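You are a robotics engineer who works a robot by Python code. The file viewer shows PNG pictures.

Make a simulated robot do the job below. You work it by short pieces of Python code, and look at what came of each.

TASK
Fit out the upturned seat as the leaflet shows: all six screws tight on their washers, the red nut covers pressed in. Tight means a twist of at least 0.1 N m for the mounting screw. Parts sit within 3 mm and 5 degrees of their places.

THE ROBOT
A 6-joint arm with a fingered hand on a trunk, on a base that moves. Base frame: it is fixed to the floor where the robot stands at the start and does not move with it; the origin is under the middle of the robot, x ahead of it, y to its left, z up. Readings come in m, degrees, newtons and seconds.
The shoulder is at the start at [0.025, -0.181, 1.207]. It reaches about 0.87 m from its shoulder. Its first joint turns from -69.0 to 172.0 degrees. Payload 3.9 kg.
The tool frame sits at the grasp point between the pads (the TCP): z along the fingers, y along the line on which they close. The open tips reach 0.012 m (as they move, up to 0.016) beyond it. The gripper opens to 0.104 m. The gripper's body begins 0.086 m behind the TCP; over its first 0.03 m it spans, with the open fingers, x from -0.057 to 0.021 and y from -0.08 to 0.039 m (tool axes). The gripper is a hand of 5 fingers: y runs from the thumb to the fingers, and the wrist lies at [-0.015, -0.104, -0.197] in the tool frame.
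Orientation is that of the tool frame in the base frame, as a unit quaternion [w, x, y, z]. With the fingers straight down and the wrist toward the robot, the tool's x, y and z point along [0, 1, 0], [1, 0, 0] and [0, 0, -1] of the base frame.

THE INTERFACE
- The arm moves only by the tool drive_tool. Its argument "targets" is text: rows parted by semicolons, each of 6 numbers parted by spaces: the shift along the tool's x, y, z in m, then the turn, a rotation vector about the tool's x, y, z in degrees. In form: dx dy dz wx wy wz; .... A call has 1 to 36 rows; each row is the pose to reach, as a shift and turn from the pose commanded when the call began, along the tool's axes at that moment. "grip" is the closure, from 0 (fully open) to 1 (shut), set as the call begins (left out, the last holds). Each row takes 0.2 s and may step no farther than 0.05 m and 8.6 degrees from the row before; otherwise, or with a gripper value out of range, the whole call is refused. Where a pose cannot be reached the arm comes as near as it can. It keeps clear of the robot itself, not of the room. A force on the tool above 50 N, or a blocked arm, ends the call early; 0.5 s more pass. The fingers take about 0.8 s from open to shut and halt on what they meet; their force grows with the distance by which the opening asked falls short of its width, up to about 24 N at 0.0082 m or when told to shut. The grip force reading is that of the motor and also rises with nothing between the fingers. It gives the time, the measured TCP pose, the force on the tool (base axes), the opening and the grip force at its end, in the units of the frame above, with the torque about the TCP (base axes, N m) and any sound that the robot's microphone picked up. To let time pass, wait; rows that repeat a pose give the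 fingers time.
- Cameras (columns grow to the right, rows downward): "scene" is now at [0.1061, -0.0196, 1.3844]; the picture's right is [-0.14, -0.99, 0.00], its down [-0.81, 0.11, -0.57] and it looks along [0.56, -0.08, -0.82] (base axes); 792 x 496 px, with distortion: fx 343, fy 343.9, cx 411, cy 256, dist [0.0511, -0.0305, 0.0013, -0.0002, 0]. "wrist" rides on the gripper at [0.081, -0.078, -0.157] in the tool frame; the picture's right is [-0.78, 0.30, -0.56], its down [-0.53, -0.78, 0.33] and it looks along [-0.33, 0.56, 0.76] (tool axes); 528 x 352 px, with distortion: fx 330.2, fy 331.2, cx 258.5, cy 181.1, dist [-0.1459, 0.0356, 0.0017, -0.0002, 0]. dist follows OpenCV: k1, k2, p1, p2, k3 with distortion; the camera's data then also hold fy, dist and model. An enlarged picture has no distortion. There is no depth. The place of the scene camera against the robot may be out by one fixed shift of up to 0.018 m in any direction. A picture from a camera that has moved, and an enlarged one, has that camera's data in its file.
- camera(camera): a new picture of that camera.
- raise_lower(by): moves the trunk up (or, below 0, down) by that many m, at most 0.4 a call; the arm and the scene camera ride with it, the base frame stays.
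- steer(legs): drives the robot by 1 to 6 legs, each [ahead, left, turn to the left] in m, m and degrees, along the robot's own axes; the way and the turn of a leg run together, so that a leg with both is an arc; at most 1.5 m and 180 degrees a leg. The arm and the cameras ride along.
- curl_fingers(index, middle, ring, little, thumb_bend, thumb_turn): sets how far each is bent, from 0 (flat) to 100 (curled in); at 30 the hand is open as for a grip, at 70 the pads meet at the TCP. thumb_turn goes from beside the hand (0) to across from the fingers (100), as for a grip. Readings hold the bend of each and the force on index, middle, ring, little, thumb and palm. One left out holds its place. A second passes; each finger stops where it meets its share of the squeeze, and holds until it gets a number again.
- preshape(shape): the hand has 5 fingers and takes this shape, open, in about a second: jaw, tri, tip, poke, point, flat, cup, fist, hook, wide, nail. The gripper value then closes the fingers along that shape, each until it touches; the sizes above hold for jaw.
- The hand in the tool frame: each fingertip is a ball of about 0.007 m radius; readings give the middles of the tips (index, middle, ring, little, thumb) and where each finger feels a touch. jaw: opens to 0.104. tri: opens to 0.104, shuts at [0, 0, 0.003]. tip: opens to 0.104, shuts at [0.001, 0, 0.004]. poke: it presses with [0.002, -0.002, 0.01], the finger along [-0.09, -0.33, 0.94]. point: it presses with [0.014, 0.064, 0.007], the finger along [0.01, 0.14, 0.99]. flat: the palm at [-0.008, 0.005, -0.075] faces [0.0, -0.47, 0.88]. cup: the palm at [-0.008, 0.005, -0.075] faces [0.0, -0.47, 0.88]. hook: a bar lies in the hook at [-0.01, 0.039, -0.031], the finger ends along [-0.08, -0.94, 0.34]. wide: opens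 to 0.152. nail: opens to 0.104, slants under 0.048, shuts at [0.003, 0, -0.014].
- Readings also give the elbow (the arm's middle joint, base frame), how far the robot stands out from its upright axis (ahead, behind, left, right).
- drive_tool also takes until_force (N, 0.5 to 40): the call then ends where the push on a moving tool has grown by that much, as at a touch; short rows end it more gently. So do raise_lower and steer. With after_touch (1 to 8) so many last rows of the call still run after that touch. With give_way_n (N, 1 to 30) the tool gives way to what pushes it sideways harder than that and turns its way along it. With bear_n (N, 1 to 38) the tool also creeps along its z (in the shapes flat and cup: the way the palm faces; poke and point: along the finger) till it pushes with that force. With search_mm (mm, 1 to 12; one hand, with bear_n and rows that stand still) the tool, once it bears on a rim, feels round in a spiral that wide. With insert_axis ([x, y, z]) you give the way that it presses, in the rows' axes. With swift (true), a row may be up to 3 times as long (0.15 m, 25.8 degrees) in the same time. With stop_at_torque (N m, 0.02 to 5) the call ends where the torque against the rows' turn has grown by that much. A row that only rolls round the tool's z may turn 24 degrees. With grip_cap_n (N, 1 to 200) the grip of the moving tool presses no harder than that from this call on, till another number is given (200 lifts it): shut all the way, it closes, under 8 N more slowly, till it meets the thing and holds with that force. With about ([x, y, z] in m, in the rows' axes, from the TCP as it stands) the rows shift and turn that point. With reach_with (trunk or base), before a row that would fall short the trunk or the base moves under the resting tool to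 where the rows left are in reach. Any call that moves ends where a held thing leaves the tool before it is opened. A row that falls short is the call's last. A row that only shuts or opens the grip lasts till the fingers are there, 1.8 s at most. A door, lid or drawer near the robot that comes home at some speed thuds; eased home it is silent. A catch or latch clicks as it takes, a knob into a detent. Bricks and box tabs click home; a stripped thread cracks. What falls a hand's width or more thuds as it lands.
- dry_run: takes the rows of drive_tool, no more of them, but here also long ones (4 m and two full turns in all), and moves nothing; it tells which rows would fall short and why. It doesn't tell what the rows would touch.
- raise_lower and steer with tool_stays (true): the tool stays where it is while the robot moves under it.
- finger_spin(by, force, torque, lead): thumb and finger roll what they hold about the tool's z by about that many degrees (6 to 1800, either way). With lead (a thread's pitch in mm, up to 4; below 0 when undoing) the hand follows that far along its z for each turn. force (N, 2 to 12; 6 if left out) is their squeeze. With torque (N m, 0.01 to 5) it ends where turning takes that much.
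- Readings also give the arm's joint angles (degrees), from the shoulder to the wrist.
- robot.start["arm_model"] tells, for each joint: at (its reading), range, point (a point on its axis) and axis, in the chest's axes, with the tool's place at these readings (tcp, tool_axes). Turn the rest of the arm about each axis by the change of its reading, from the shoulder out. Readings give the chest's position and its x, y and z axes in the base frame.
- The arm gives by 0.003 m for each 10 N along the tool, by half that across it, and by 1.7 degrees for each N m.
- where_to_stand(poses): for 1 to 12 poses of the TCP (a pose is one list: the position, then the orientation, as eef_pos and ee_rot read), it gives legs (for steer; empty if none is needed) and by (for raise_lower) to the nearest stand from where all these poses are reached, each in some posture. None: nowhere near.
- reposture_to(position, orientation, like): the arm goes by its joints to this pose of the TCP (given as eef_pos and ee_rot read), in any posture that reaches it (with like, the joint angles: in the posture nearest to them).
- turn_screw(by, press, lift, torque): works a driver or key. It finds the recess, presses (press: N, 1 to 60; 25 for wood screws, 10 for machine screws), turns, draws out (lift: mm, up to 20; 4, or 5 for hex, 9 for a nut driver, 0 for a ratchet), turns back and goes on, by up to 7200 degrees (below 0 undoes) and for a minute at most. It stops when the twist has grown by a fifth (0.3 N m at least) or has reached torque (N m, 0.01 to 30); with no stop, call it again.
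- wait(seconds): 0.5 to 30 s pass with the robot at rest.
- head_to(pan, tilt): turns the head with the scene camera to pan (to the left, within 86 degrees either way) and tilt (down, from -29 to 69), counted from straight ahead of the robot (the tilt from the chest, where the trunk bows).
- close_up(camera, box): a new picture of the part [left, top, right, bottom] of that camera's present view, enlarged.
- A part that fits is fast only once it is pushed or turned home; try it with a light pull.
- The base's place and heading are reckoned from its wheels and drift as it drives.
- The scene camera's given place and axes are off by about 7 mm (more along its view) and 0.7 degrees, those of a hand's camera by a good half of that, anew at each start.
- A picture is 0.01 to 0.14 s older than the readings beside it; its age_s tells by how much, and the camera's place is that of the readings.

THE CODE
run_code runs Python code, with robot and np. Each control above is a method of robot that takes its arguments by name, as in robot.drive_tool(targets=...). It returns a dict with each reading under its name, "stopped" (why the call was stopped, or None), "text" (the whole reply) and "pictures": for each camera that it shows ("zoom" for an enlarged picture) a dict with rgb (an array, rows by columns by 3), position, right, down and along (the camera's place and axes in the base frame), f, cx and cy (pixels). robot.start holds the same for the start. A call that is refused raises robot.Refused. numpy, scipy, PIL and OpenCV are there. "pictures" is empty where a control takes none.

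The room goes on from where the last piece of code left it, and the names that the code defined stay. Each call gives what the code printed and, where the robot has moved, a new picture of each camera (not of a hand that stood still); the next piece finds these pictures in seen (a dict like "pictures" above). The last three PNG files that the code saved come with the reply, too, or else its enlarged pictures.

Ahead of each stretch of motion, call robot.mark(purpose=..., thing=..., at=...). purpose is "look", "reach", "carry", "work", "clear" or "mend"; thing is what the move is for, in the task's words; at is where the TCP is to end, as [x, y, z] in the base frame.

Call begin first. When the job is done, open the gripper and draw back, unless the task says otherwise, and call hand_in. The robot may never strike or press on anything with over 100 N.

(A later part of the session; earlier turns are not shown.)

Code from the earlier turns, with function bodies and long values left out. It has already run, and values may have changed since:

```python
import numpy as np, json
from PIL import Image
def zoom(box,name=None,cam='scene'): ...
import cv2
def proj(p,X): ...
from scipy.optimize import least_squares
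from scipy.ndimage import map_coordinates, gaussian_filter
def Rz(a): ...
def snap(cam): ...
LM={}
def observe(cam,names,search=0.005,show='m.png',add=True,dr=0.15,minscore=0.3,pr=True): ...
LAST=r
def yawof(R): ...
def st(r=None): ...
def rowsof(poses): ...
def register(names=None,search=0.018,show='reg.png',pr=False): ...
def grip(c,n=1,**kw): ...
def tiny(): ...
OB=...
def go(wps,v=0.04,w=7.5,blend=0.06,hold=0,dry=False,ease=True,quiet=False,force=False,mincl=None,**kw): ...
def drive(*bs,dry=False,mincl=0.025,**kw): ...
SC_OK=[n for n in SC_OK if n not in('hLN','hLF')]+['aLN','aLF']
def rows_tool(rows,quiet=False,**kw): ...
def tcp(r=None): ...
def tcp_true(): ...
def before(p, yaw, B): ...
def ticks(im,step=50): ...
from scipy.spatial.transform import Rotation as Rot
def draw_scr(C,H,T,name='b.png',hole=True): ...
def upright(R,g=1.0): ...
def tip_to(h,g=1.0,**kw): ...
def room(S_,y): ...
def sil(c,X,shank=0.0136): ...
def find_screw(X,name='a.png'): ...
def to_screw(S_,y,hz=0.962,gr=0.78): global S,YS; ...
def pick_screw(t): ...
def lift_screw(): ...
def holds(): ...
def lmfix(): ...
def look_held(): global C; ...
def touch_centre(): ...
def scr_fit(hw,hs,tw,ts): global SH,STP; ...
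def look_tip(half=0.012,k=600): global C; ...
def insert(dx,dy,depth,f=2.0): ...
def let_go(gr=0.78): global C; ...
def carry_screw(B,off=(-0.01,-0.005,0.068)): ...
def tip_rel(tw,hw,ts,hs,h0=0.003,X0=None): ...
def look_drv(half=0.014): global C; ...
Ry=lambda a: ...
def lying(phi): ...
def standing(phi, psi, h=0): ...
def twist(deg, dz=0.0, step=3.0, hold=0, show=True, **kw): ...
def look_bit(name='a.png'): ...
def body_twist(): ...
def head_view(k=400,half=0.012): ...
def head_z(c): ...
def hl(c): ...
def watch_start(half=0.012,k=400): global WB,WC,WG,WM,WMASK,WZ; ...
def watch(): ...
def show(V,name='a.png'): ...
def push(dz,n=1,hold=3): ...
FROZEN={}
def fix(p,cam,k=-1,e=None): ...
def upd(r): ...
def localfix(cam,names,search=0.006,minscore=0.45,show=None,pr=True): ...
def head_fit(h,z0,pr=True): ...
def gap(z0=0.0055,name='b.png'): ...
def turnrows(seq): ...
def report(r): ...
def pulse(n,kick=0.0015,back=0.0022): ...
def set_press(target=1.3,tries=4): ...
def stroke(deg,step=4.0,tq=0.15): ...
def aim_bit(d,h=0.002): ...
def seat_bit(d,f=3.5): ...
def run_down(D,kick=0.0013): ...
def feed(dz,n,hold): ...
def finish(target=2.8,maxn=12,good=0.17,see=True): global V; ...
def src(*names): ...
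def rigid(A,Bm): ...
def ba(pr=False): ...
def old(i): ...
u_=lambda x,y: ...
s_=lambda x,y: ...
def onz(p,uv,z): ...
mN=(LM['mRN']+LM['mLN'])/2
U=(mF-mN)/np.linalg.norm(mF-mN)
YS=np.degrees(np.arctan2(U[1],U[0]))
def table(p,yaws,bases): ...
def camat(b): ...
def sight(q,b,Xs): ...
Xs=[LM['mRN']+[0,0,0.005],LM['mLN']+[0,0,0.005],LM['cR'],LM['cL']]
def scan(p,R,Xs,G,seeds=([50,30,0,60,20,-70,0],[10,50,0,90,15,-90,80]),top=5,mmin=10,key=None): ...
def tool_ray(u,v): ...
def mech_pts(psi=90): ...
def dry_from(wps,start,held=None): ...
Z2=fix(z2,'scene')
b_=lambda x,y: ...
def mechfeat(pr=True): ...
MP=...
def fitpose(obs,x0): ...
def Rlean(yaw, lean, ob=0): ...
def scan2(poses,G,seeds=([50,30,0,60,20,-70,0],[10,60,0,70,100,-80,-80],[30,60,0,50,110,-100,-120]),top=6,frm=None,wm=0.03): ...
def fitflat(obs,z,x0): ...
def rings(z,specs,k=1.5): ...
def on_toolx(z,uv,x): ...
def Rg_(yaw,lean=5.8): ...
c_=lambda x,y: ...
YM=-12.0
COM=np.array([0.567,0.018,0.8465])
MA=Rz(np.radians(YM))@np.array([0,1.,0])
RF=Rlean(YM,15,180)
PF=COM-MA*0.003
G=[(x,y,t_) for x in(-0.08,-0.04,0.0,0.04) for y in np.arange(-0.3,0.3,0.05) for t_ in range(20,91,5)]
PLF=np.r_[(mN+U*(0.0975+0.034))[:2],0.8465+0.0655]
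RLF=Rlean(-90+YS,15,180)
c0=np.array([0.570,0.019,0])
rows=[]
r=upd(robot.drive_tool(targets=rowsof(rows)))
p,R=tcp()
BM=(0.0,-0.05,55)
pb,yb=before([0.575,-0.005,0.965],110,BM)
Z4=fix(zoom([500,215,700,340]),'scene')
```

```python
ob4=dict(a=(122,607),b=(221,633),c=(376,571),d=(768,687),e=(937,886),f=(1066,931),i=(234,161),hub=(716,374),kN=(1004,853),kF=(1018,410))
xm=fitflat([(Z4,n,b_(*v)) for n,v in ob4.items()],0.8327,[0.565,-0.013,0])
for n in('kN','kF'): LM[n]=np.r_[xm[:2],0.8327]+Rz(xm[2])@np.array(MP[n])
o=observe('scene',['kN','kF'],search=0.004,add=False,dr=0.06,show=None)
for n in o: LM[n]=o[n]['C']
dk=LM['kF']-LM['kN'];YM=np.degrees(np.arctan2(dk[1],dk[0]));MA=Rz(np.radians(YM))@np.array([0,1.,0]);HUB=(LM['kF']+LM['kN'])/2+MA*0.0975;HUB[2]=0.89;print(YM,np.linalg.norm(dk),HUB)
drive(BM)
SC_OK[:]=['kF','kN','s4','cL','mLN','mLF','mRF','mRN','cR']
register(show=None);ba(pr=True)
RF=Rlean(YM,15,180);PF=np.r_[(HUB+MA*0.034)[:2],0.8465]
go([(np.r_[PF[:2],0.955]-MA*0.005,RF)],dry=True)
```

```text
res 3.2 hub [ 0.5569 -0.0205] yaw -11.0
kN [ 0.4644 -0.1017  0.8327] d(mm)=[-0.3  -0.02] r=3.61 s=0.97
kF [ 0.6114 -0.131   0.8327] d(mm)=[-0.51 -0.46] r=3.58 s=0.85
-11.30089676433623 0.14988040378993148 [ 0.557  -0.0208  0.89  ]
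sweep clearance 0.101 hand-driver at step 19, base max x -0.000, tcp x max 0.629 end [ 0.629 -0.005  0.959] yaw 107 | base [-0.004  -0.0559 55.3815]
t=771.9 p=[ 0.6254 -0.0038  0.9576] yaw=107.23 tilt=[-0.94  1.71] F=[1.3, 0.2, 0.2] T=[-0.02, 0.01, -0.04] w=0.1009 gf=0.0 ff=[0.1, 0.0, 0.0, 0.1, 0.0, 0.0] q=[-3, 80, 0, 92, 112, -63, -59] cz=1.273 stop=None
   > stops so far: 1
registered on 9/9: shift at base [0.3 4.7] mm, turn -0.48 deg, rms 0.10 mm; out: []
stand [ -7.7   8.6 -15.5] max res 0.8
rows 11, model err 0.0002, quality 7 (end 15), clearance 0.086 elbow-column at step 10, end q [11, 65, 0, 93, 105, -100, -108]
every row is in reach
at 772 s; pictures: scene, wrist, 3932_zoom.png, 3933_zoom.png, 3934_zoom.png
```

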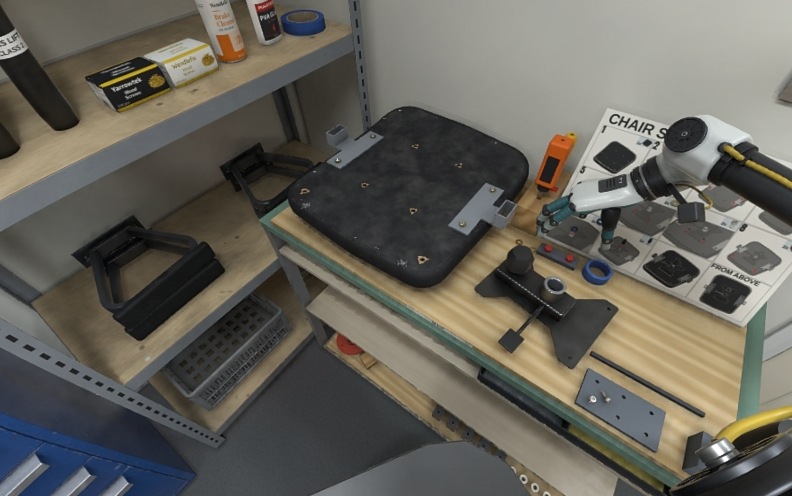

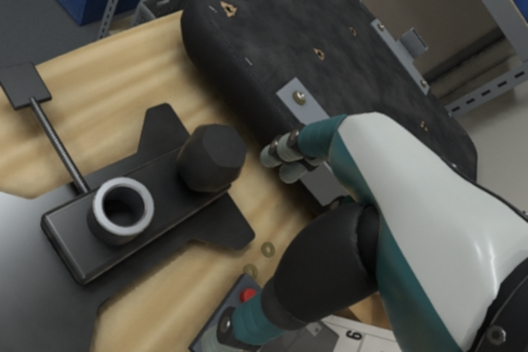

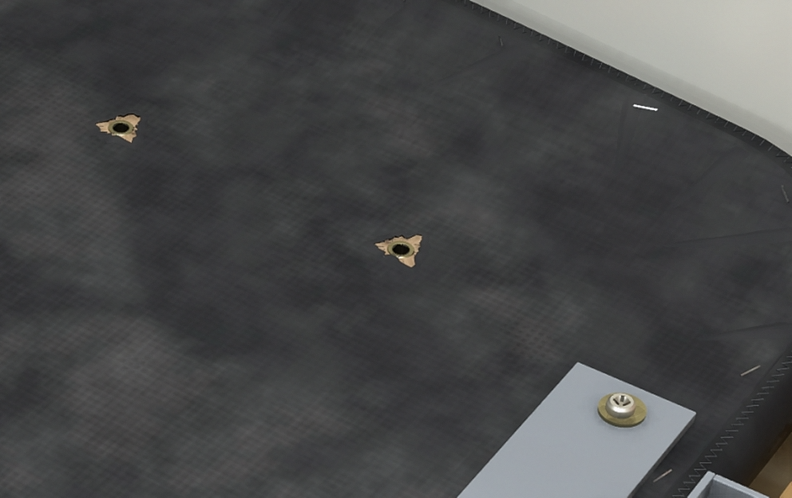

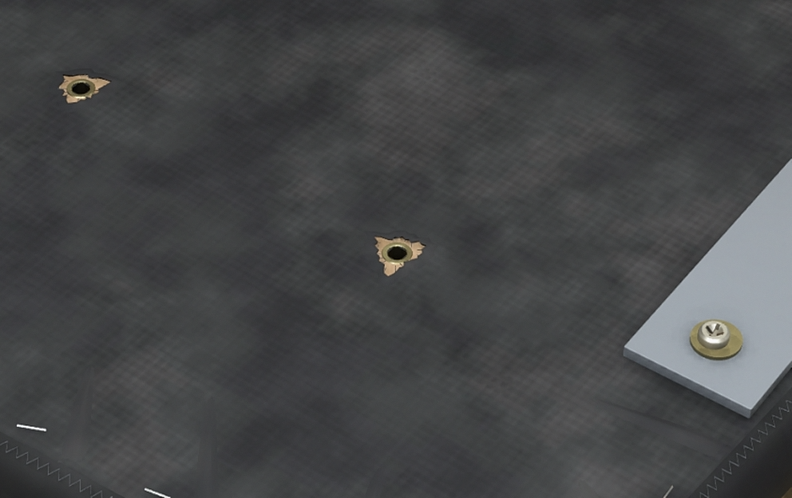

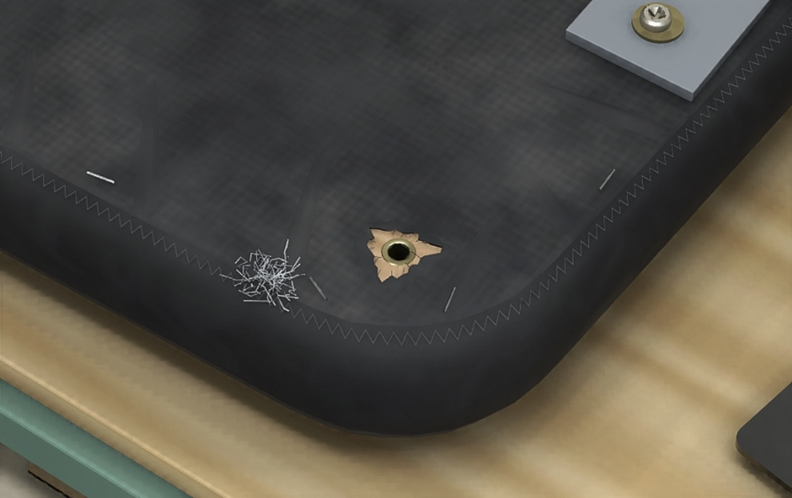

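```python
OB.pop('mech',None)
robot.mark(purpose='reach',thing='mechanism, across its box',at=PF.tolist())
r=upd(robot.preshape(shape='jaw'))
go([(np.r_[PF[:2],0.95]-MA*0.005,RF),(PF+[0,0,0.03],RF)],grip=0.22,blend=0.03,v=0.03,mincl=0.02)
localfix('wrist',['kN','kF'],0.005,0.5)
p,R=tcp_true();tips=np.array(LAST['fingertips'])@R.T+p;Rm=Rz(np.radians(YM));print(((tips-np.r_[HUB[:2],0.8327])@Rm*1000).round(1),(p-PF)*1000)
Z5=fix(zoom([470,215,640,340]),'scene');Image.fromarray(rings(Z5,[(np.r_[t_[:2],0.8327],0.007,(0,255,255)) for t_ in tips],2)).save('a.png')
```

```text
t=776.5 p=[0.5639 0.0122 0.8752] yaw=168.73 tilt=[ 2.98 14.43] F=[-0.1, 0.5, 0.9] T=[-0.03, 0.0, 0.0] w=0.0809 gf=0.0 ff=[0.1, 0.0, 0.0, 0.1, 0.0, 0.1] q=[12, 54, 0, 87, 93, -102, -114] cz=1.272 stop=None
   > joints allow a turn about the tool's z of: [70.0, -20.0]
   > stops so far: 1
localfix wrist ['kN'] e/sig [-1.5  1.1  1.4 -0.6 -1.5  0.4] max res 0.4
[[-47.8  26.8  37.7]
 [-47.5  43.1  41.1]
 [-49.3  57.5  49.1]
 [-50.2  69.7  67.5]
 [ 48.   33.2  39.2]] [-1.068  -1.9927 28.4664]
at 776 s; pictures: scene, wrist, a.png
```

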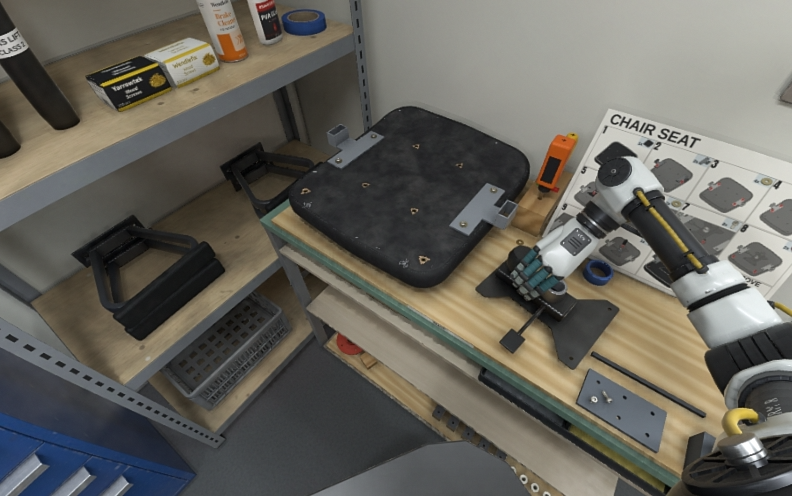

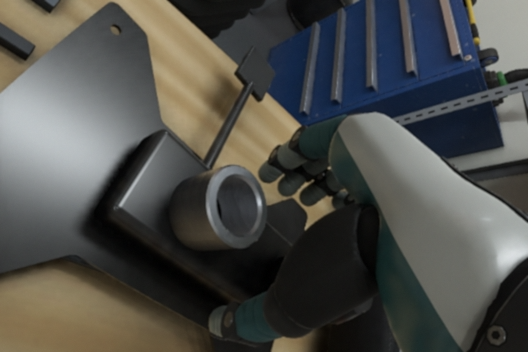

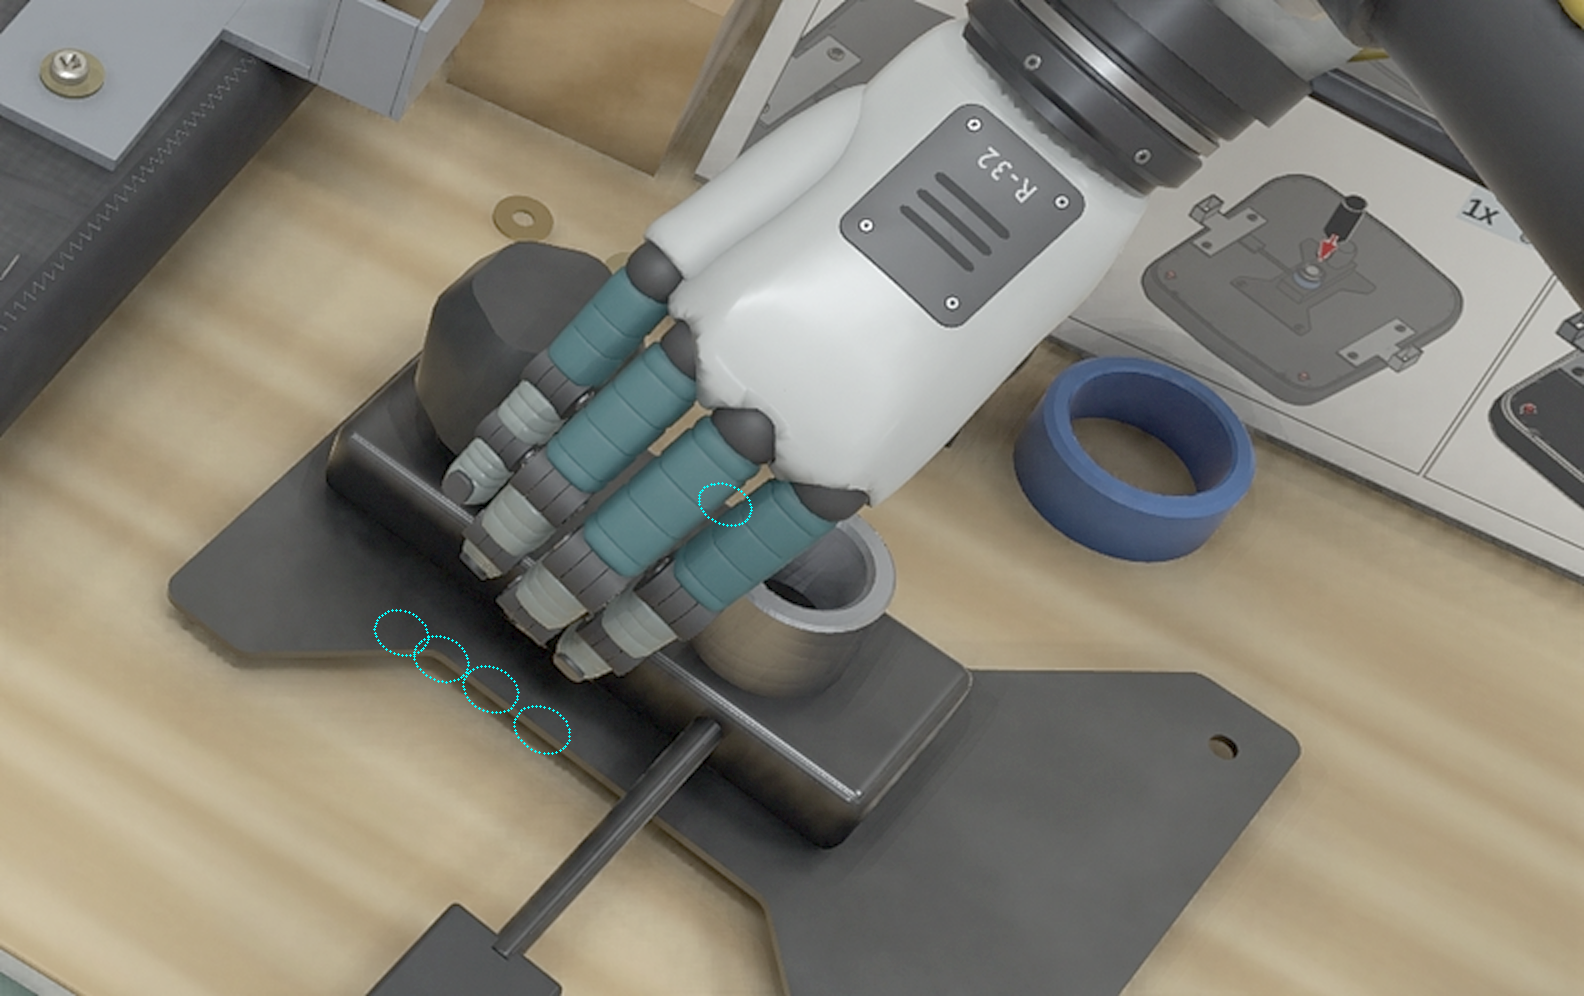

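```python
p,R=tcp();dv=MA*0.0025
r=rows_tool([R.T@(dv*min(1,2*f)+[0,0,-0.0272*f]) for f in(0.2,0.5,0.8,1.0)],until_force=4)
grip(1.0,n=8,grip_cap_n=200)
def mechw():
    o=observe('wrist',['kN'],search=0.012,add=False,dr=0.08,show=None,pr=False);return o
WA=fix(zoom([0,0,330,220],cam='wrist'),'wrist');print(tcp_true()[0])
```

```text
t=778.1 p=[0.5646 0.0155 0.8469] yaw=168.73 tilt=[ 2.89 14.48] F=[0.2, 0.2, 0.7] T=[0.06, 0.0, 0.01] w=0.0809 gf=0.0 ff=[0.1, 0.0, 0.0, 0.1, 0.0, 0.0] q=[13, 50, 0, 83, 88, -102, -118] cz=1.272 stop=None
   > joints allow a turn about the tool's z of: [110.0, -20.0]
   > stops so far: 1
t=781.0 p=[0.5646 0.015  0.8469] yaw=168.97 tilt=[ 2.82 14.44] F=[-0.7, 0.5, 0.4] T=[-0.01, -0.05, 0.1] w=0.0477 gf=24.1 ff=[12.7, 7.7, 3.3, 0.0, 23.6, 0.0] q=[13, 49, 0, 83, 88, -102, -118] cz=1.272 stop=None
   > mean force: [-0.43, 0.26, 0.14]
   > touch: [[0.0061, 0.0278, 0.0044], [-0.0114, 0.0276, 0.0044], [-0.0273, 0.0275, 0.0004], -, [-0.0004, -0.03, 0.0029]]
   > joints allow a turn about the tool's z of: [110.0, -20.0]
   > stops so far: 1
   tips [[0.0059, 0.0329, 0.0042], [-0.0111, 0.0328, 0.0045], [-0.0289, 0.0326, -0.0002], [-0.0421, 0.0265, -0.0122], [-0.0004, -0.0341, 0.0027]]
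[0.5646 0.015  0.8469]
at 781 s; pictures: scene, wrist, 3950_zoom.png
```

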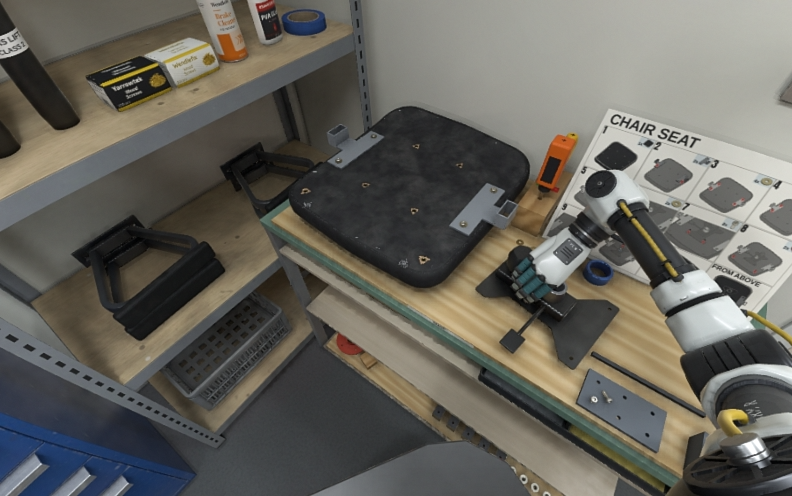

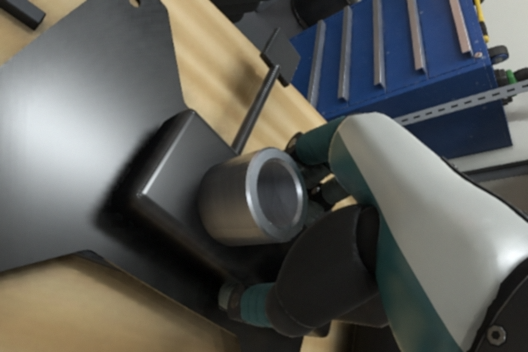

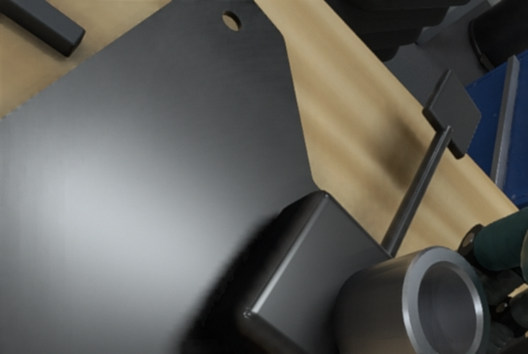

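```python
FROZEN.clear();localfix('scene',['cR','cL','mRN','mLN','mLF','mRF'],0.003,0.6,pr=False)
o=observe('scene',['kN','kF'],search=0.005,add=False,dr=0.06,show=None)
for n in o: LM[n]=o[n]['C']
localfix('wrist',['kN'],0.005,0.5)
dk=LM['kF']-LM['kN'];YM=np.degrees(np.arctan2(dk[1],dk[0]));MA=Rz(np.radians(YM))@np.array([0,1.,0]);MO=(LM['kF']+LM['kN'])/2+MA*0.0975
p,R=tcp_true();MT=R.T@(MO-p);MR=R.T@Rz(np.radians(YM));print(YM,MT*1000)
robot.mark(purpose='carry',thing='mechanism onto the seat',at=PLF.tolist())
p,R=tcp();r=rows_tool([R.T@np.array([0,0,h]) for h in(0.002,0.005,0.009,0.014,0.019,0.022,0.022,0.022)]);print(r['fingertips'])
WB_=fix(zoom([0,0,330,220],cam='wrist'),'wrist');Z3=fix(zoom([450,220,680,380]),'scene')
def outline(z,O,Rm,k=1.5):
    im=cv2.resize(z['rgb'],None,fx=k,fy=k,interpolation=cv2.INTER_CUBIC);im=np.clip((im/255.)**0.7*255,0,255).astype(np.uint8)
    h=[MP[n] for n in'abcdef'];poly=np.array(h+[(-x,y,0) for x,y,_ in h[::-1]]+[h[0]]);pts=[a+(b-a)*t for a,b in zip(poly,poly[1:]) for t in np.linspace(0,1,max(2,int(np.linalg.norm(b-a)/0.004)))]
    a=np.linspace(0,2*np.pi,16,endpoint=False);ci=np.c_[np.cos(a),np.sin(a),0*a];pts+=list(np.array(MP['kN'])+0.00365*ci)+list(np.array(MP['kF'])+0.00365*ci)+list(np.array(MP['hub'])+0.0207*ci)
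    for q in proj(z,np.array(pts)@Rm.T+O):
        if np.abs(q).max()<1e4: cv2.circle(im,(int(round((q[0]+.5)*k-.5)),int(round((q[1]+.5)*k-.5))),1,(255,0,255),-1)
    return im
p,R=tcp_true();Image.fromarray(outline(Z3,p+R@MT,R@MR,2)).save('b.png')
Image.fromarray(np.hstack([ticks(cv2.resize(w['rgb'],None,fx=1.5,fy=1.5,interpolation=cv2.INTER_CUBIC)) for w in(WA,WB_)])).save('c.png')
```

```text
kN [ 0.4642 -0.1017  0.8327] d(mm)=[-0.19 -0.07] r=3.64 s=0.91
kF [ 0.6113 -0.1313  0.8327] d(mm)=[-0.15 -0.21] r=3.62 s=0.97
localfix: nothing seen
-11.349471434676632 [39.1551  0.6266  4.254 ]
t=782.9 p=[0.5646 0.0145 0.8693] yaw=168.71 tilt=[ 2.83 14.34] F=[0.9, -0.3, -10.9] T=[-0.04, -0.01, 0.01] w=0.0460 gf=23.8 ff=[12.3, 8.0, 3.6, 0.0, 23.8, 0.1] q=[12, 52, 0, 86, 92, -102, -114] cz=1.272 stop=None
   > mean force: [-0.06, 0.2, -11.03]
   > touch: [[0.0059, 0.0278, 0.0045], [-0.0112, 0.0288, 0.0041], [-0.0282, 0.0276, 0.0008], -, [0.0024, -0.0297, 0.0032]]
   > joints allow a turn about the tool's z of: [70.0, -20.0]
   > stops so far: 1
[[0.0065, 0.0318, 0.0044], [-0.0118, 0.0313, 0.0037], [-0.0277, 0.0319, -0.0002], [-0.0421, 0.0265, -0.0122], [0.0007, -0.0363, 0.0026]]
at 783 s; pictures: scene, wrist, b.png, c.png
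```

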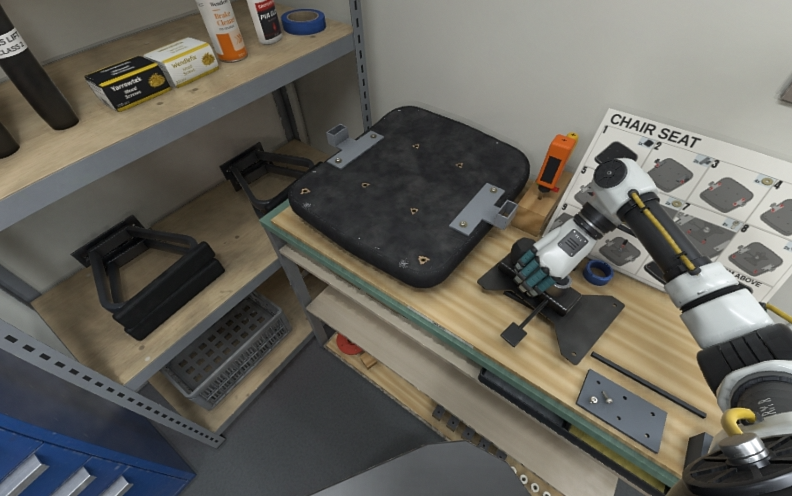

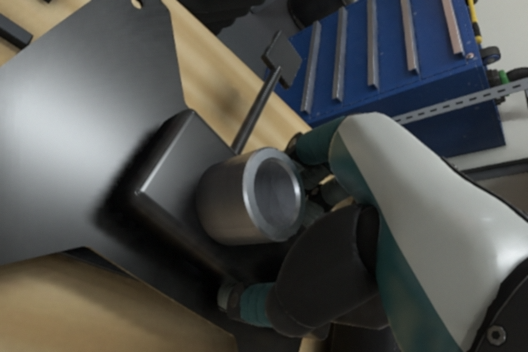

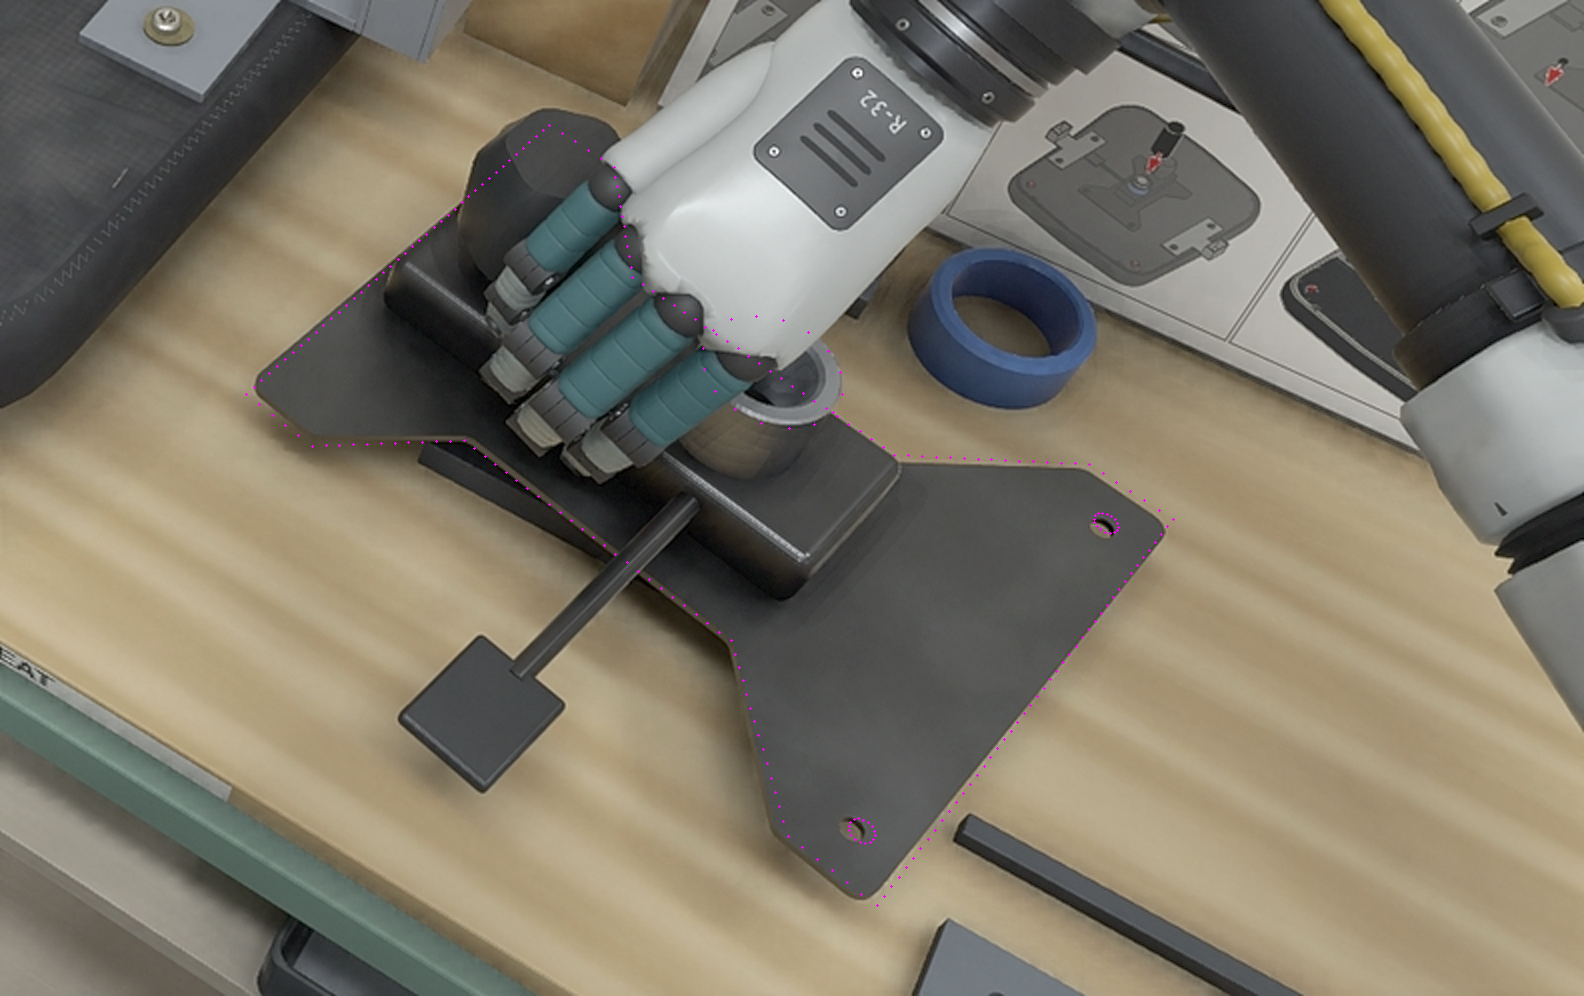

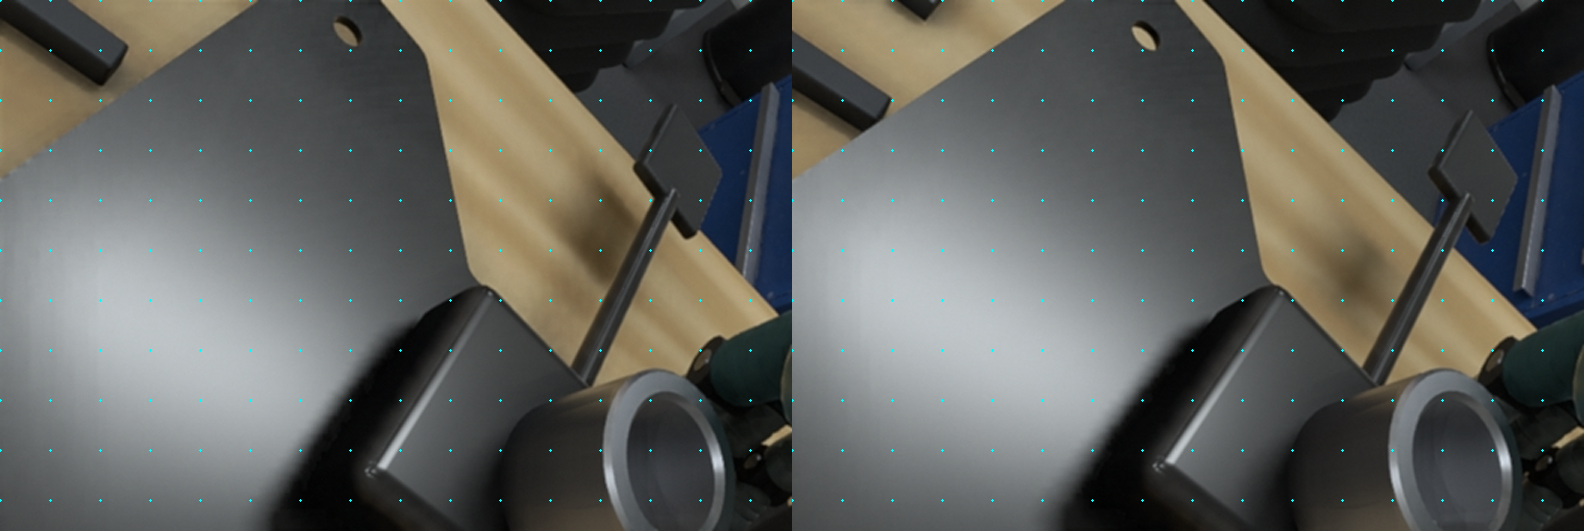

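```python
pts=[((sx*0.085,-0.102,-0.002),0.01) for sx in(1,-1)]+[((sx*0.075,0.112,-0.003),0.011) for sx in(1,-1)]+[((0,0.112,0.002),0.006),((0,-0.102,0.002),0.006),((sx*0.045,0,0.002),0.006),((-0.14,-0.005,0.02),0.018)] if False else [((0.085,-0.102,0.004),0.008),((-0.085,-0.102,0.004),0.008),((0.075,0.112,-0.003),0.011),((-0.075,0.112,-0.003),0.011),((0,0.112,0.002),0.006),((0,-0.102,0.002),0.006),((0.045,0,0.002),0.006),((-0.045,0,0.002),0.006),((-0.14,-0.005,0.02),0.018)]
HELD=[(tuple(MT+MR@np.array(x)),r_) for x,r_ in pts]
BP=(-0.04,0.15,58)
p,R=tcp();go([(np.r_[p[0]+0.005,p[1],0.975],R)],v=0.025,mincl=0.015)
drive(BP,dry=True)
```

```text
t=784.5 p=[0.5698 0.0148 0.9752] yaw=168.76 tilt=[ 2.93 14.32] F=[0.5, -0.1, -10.7] T=[-0.05, -0.03, 0.03] w=0.0460 gf=24.0 ff=[12.0, 8.6, 4.0, 0.0, 24.6, 0.1] q=[16, 64, 0, 94, 106, -103, -105] cz=1.272 stop=None
   > touch: [[0.006, 0.029, 0.0043], [-0.0115, 0.0276, 0.0041], [-0.0261, 0.0284, 0.0002], -, [-0.0009, -0.0288, 0.0035]]
   > joints allow a turn about the tool's z of: [30.0, -10.0]
   > stops so far: 1
((-0.04, 0.15, 58),) sweep clearance 0.020 held-sockR at step 4, base max x -0.004, tcp x max 0.570 end [0.529 0.247 0.975] yaw 172
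at 785 s; pictures: scene, wrist
```

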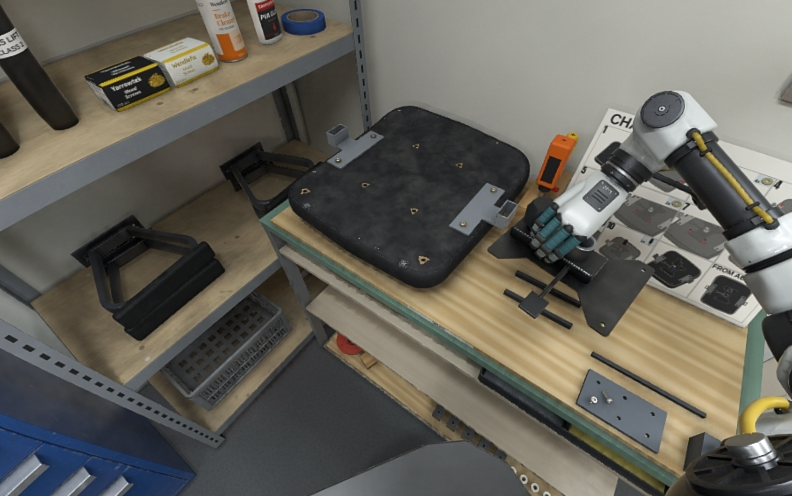

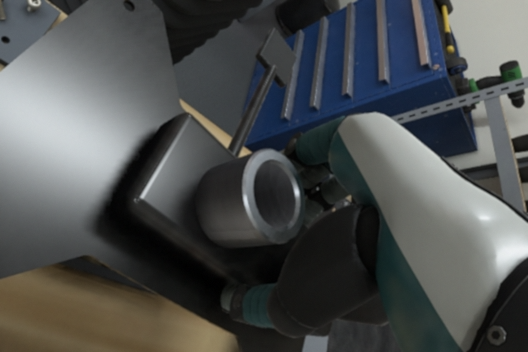

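```python
MPAR=np.array([0.087,0.1236,0.0956,0.049,0.0626,-0.0378,0.092,-0.0834,-0.1118,0.003,0.0573,0.0207])
def msegs(P=None):
    wf,y1,y2,ww,y3,y4,wn,y5,y6,t,hh,hr=MPAR if P is None else P
    h=[(-wf,y1),(-wf,y2),(-ww,y3),(-ww,y4),(-wn,y5),(-wn,y6)];poly=np.array(h+[(-x,y) for x,y in h[::-1]]+[h[0]]);return poly,t,hh,hr
NSEG=[4,7,14,9,4,26,4,9,14,7,4,24]
def mpoints(P=None):
    poly,t,hh,hr=msegs(P);X=[];N=[];K_=[]
    for k,(a,b) in enumerate(zip(poly,poly[1:])):
        L=np.linalg.norm(b-a);d=(b-a)/L
        for s in np.linspace(0.007,L-0.007,NSEG[k]): X.append(np.r_[a+d*s,0]);N.append([d[1],-d[0],0]);K_.append(k)
    for k,(c,r_,n) in enumerate(((MP['kN'],0.00363,16),(MP['kF'],0.00363,16),((0,0,hh),0.0146,24))):
        for a in np.arange(n)*2*np.pi/n: u=np.array([np.cos(a),np.sin(a),0]);X.append(np.array(c)+r_*u);N.append(u);K_.append(12+k)
    return np.array(X),np.array(N,float),np.array(K_),t
def mproj(z,x,P=None):
    X,N,K_,t=mpoints(P);Rm=Rot.from_rotvec(x[3:6]).as_matrix();W=X@Rm.T+x[:3];Nw=N@Rm.T
    return X,N,K_,t,Rm,W,Nw
def mfit(views,x0,widths=(0.004,0.002,0.001),free=None,prior=None,pr=True,shape=False):
    # views: (picture, segments to use)
    global MPAR
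    x=np.array(x0,float);P=MPAR.copy()
    for w in widths:
        meas=[]
        for z,use in views:
            X,N,K_,t,Rm,W,Nw=mproj(z,x,P);low=(K_<12)&(((z['position']-W)*Nw).sum(1)>0);W=W-np.outer(low*t,Rm[:,2])
            Tg=np.cross(Rm[:,2],Nw);u=proj(z,W);tu=proj(z,W+Tg*1e-4)-u;tu/=np.linalg.norm(tu,axis=1)[:,None];nu=np.c_[tu[:,1],-tu[:,0]]
            sc=z['f']/((W-z['position'])@z['along']);g=gaussian_filter(np.log(z['rgb'].astype(float)+12),(1,1,0));H,Wd=g.shape[:2]
            for i in np.where(np.isin(K_,use)&(u[:,0]>4)&(u[:,0]<Wd-5)&(u[:,1]>4)&(u[:,1]<H-5))[0]:
                ww=min(w,0.0022) if K_[i] in(12,13) else w;s=np.arange(-ww*sc[i]-1,ww*sc[i]+1.01,0.25);pts=u[i]+np.outer(s,nu[i])
                pr_=np.stack([np.mean([map_coordinates(g[...,c],(pts+tu[i]*o)[:,::-1].T,order=1,mode='nearest') for o in((-2,0,2) if K_[i]<12 else(0,))],0) for c in range(3)],1);gr=np.linalg.norm(np.gradient(pr_,axis=0),axis=1);j=gr.argmax()
                if 0<j<len(s)-1 and gr[j]>0.004: meas.append((z,i,low[i],pts[j],nu[i],sc[i]))
        def res(v,raw=False):
            xx=x.copy();xx[free or slice(0,6)]=v[:len(free) if free else 6];PP=P.copy()
            if shape: PP[:10]=v[-10:]
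            out=[]
            for z,use in views:
                M=[m for m in meas if m[0] is z]
                if not M: continue
                X,N,K_,t,Rm,W,Nw=mproj(z,xx,PP);I=[m[1] for m in M];u=proj(z,W[I]-np.outer(np.array([m[2] for m in M])*t,Rm[:,2]))
                out.append(((u-np.array([m[3] for m in M]))*np.array([m[4] for m in M])).sum(1)/np.array([m[5] for m in M])*1000)
            if raw: return out,xx,PP
            if prior is not None: out.append((xx-prior[0])/prior[1]*0.2)
            if shape: out.append((PP[:10]-MPAR[:10])*20)
            return np.concatenate(out)
        v0=np.r_[x[free or slice(0,6)],P[:10] if shape else []];s=least_squares(res,v0,loss='cauchy',f_scale=max(0.2,w*120),x_scale=1e-3);out,x,P=res(s.x,True)
    if pr: print('fit',x[:3].round(4),'rot',np.degrees(x[3:]).round(2),[(int((np.abs(o)<0.3).sum()),len(o)) for o in out])
    if shape: return x,P
    return x
x_,P_=mfit([(Z4,[0,1,2,3,4,5,6,7,11,12,13])],np.r_[0.5570,-0.0208,0.8327,0,0,np.radians(-11.3)],free=[0,1,5],shape=True);print((P_*1000).round(1))
x_,P2=mfit([(Z2,[0,1,2,3,4,5,6,7,10,11,12,13])],np.r_[0.5654,-0.0126,0.8327,0,0,0],free=[0,1,5],shape=True);print((P2*1000).round(1))
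```

```text
fit [ 0.5569 -0.0207  0.8327] rot [  0.     0.   -11.21] [(105, 123)]
[  92.9  123.5  102.3   50.    63.   -41.5   91.9  -82.3 -112.4    0.    57.3   20.7]
fit [ 0.5655 -0.0127  0.8327] rot [ 0.    0.   -0.25] [(108, 124)]
[  86.1  124.6   95.6   55.    67.2  -46.    92.1  -82.2 -112.4   -0.4   57.3   20.7]
at 785 s; pictures: none, as the robot has not moved
```

```python
MPAR[9]=0.0
for z_,x0 in((Z4,np.r_[0.5570,-0.0208,0.8327,0,0,np.radians(-11.3)]),(Z2,np.r_[0.5654,-0.0126,0.8327,0,0,0])):
    x_,P_=mfit([(z_,[0,1,2,3,4,5,6,7,11,12,13])],x0,free=[0,1,5],shape=True,widths=(0.0015,0.001));print((P_*1000).round(1))
def mviews(sbox=None):
    p,R=tcp_true();O=p+R@MT;Rm=R@MR;full=snap('scene');u=proj(full,mpoints()[0]@Rm.T+O);l,t_=u.min(0)-8;r_,b=u.max(0)+8;w=max(r_-l,(b-t_)*1.6);cx,cy=(l+r_)/2,(t_+b)/2
    l=np.clip(cx-w/2,0,792-w);t_=np.clip(cy-w/3.2,0,496-w/1.6)
    return fix(zoom([l,t_,l+w,t_+w/1.6]),'scene'),fix(zoom([0,0,420,280],cam='wrist'),'wrist'),np.r_[O,Rot.from_matrix(Rm).as_rotvec()]
FROZEN.clear();localfix('scene',['cR','cL','mRN','mLN','mLF','mRF'],0.003,0.6,pr=False)
Zs,Zw,x0=mviews()
x=mfit([(Zs,[0,1,2,3,4,5,6,7,12,13]),(Zw,[2,3,5,7,8,12,14])],x0,widths=(0.006,0.004,0.002,0.001))
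print('predicted',x0[:3].round(4),np.degrees(x0[3:]).round(2))
Rm=Rot.from_rotvec(x[3:]).as_matrix()
Image.fromarray(outline(Zs,x[:3],Rm,2)).save('b.png');Image.fromarray(outline(Zw,x[:3],Rm,2)).save('c.png')
```

```text
fit [ 0.5569 -0.0206  0.8327] rot [  0.     0.   -11.22] [(107, 123)]
[  85.5  123.4   95.4   50.    62.7  -41.5   91.9  -82.5 -112.5    0.    57.3   20.7]
fit [ 0.5654 -0.0128  0.8327] rot [ 0.    0.   -0.22] [(104, 124)]
[  86.   124.6   95.5   50.2   63.   -41.    92.2  -82.1 -112.4   -0.5   57.3   20.7]
fit [ 0.5634 -0.0214  0.9587] rot [  0.88  -1.18 -10.56] [(64, 103), (16, 51)]
predicted [ 0.562  -0.0211  0.9611] [ -0.11  -0.07 -11.56]
at 785 s; pictures: b.png, c.png
```

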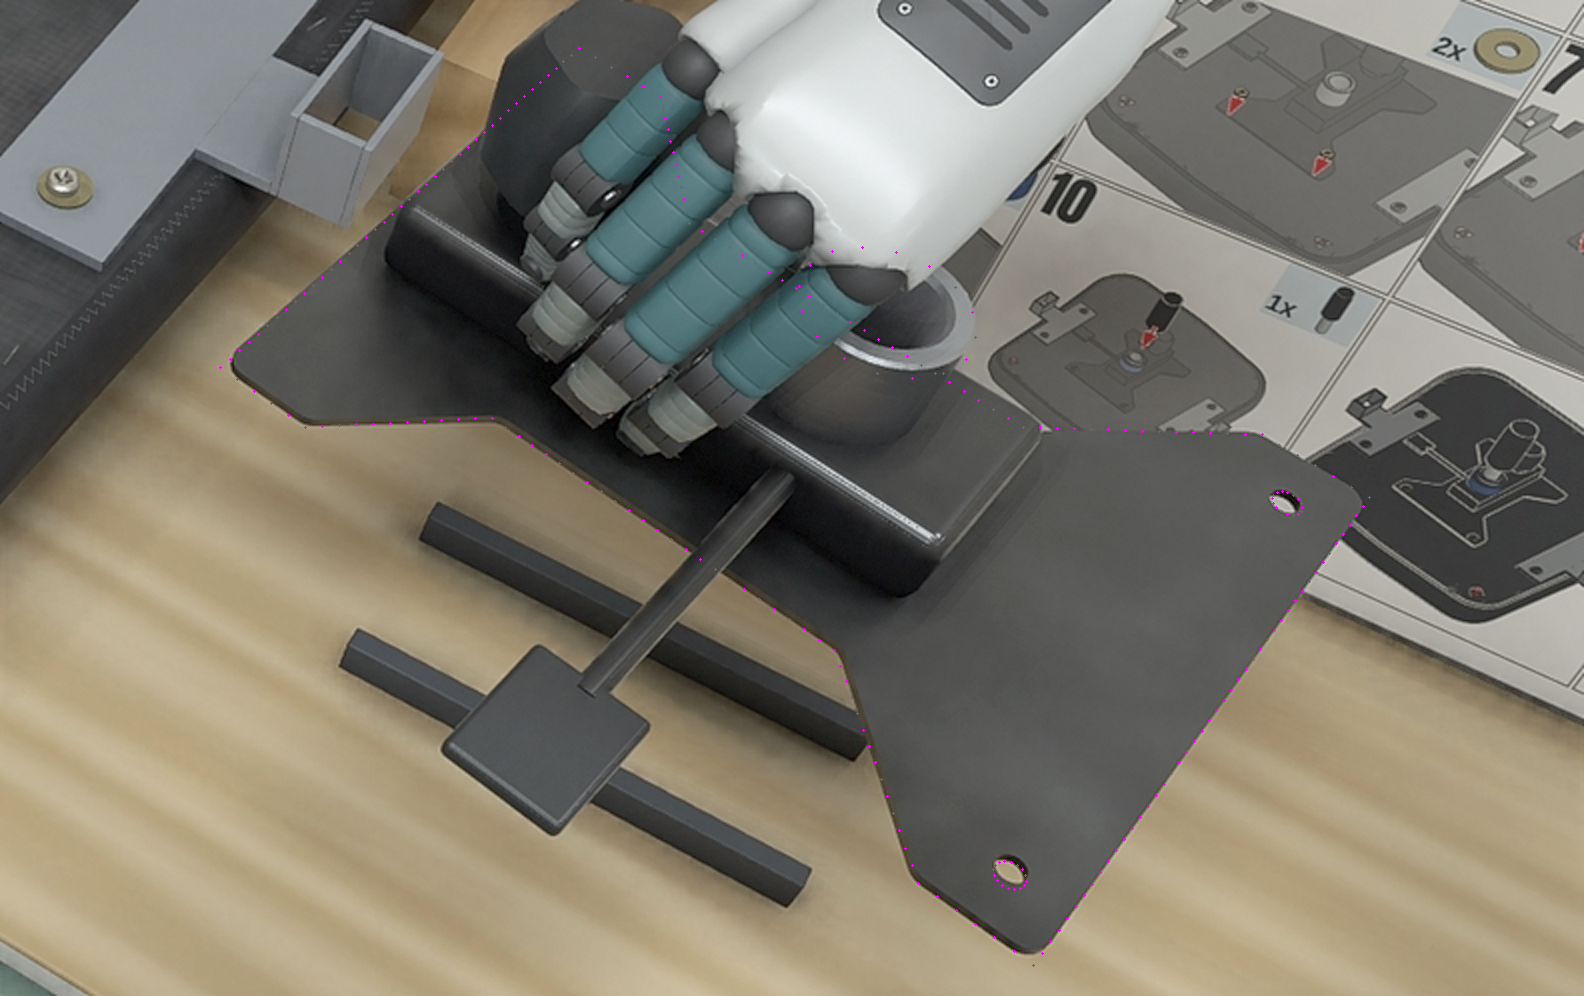

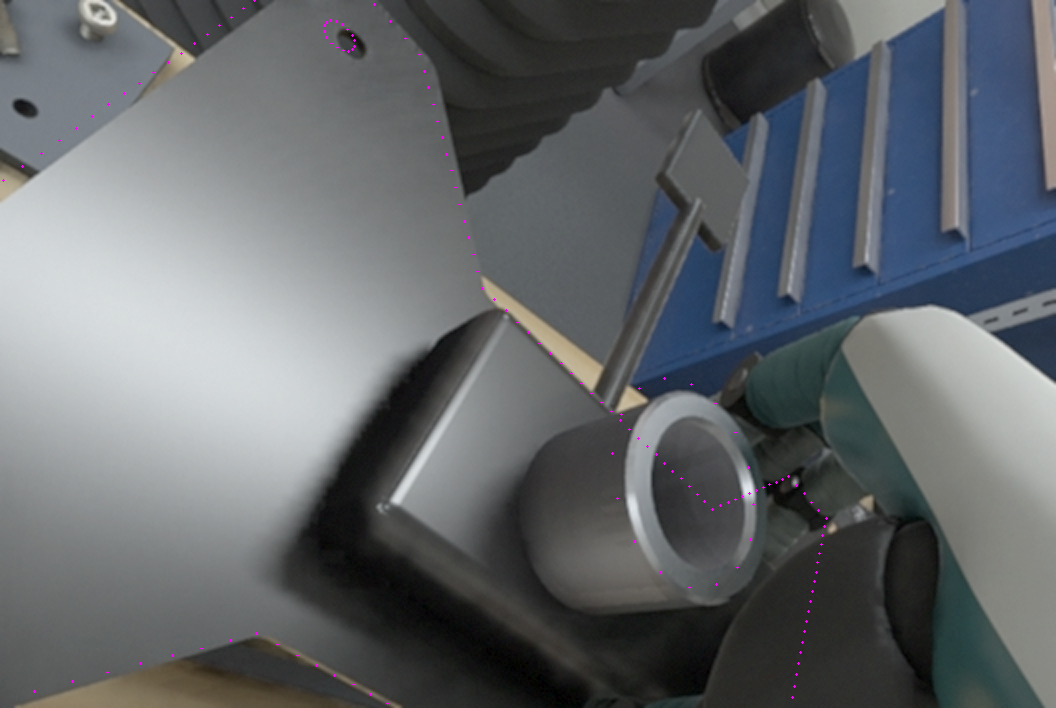

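```python
MPAR[:9]=[0.0858,0.124,0.0955,0.05,0.0628,-0.0412,0.092,-0.0823,-0.1124]
MP.update(a=(-0.0858,0.124,0),b=(-0.0858,0.0955,0),c=(-0.05,0.0628,0),d=(-0.05,-0.0412,0),e=(-0.092,-0.0823,0),f=(-0.092,-0.1124,0),kN=(-0.075,-0.0975,0),kF=(0.075,-0.0975,0))
SC_OK[:]=['s4','cL','mLN','mLF','mRF','mRN','cR']
OB['rails']=((0.53,-0.065,0.8),(0.60,0.075,0.83))
drive(BP,mincl=0.015)
register(show=None);ba(pr=True)
print(LAST['fingertips'])
RT=Rz(np.radians(YS-90));OT=np.r_[(mN+U*0.0975)[:2],0.8947+0.003]
def mpose(h,O=None,Rm=None):
    Rm=RT if Rm is None else Rm;O=OT if O is None else O;R=Rm@MR.T;return O+[0,0,h]-R@MT,R
pf,Rf=mpose(0.022);p,R=tcp();print(pf,yawof(Rf))
Rmid=Rz(np.radians(-60))@R
go([(np.r_[0.66,0.37,0.97],Rmid),(pf,Rf)],v=0.03,w=6.5,dry=True)
```

```text
sweep clearance 0.020 held-sockR at step 4, base max x -0.004, tcp x max 0.570 end [0.529 0.247 0.975] yaw 172 | base [-0.039   0.1526 58.1122]
t=786.6 p=[0.5285 0.2515 0.9751] yaw=171.72 tilt=[ 2.07 14.47] F=[-0.8, -0.3, -11.8] T=[-0.06, 0.0, 0.03] w=0.0458 gf=23.6 ff=[12.9, 7.2, 2.6, 0.0, 22.9, 0.1] q=[16, 64, 0, 94, 106, -103, -105] cz=1.272 stop=None
   > touch: [[0.0056, 0.0287, 0.0039], [-0.0102, 0.0273, 0.0044], [-0.0265, 0.0277, 0.0003], -, [-0.0002, -0.0307, 0.003]]
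   > stops so far: 1
registered on 4/4: shift at base [ 0.3 -2.9] mm, turn 0.02 deg, rms 0.15 mm; out: []
stand [ -4.3   6.5 -15.5] max res 0.4
[[0.0065, 0.0318, 0.0044], [-0.0109, 0.0317, 0.0041], [-0.0272, 0.0332, -0.0002], [-0.0421, 0.0265, -0.0122], [0.0002, -0.035, 0.0025]]
[0.7018 0.3921 0.9339] 88.58828909001907
rows 15, model err 0.0000, quality 12 (end 25), clearance 0.009 held-seat at step 14, end q [42, 35, 0, 62, 45, -71, -52]
every row is in reach
at 787 s; pictures: scene, wrist, 3994_zoom.png, 3995_zoom.png, 3996_zoom.png
```

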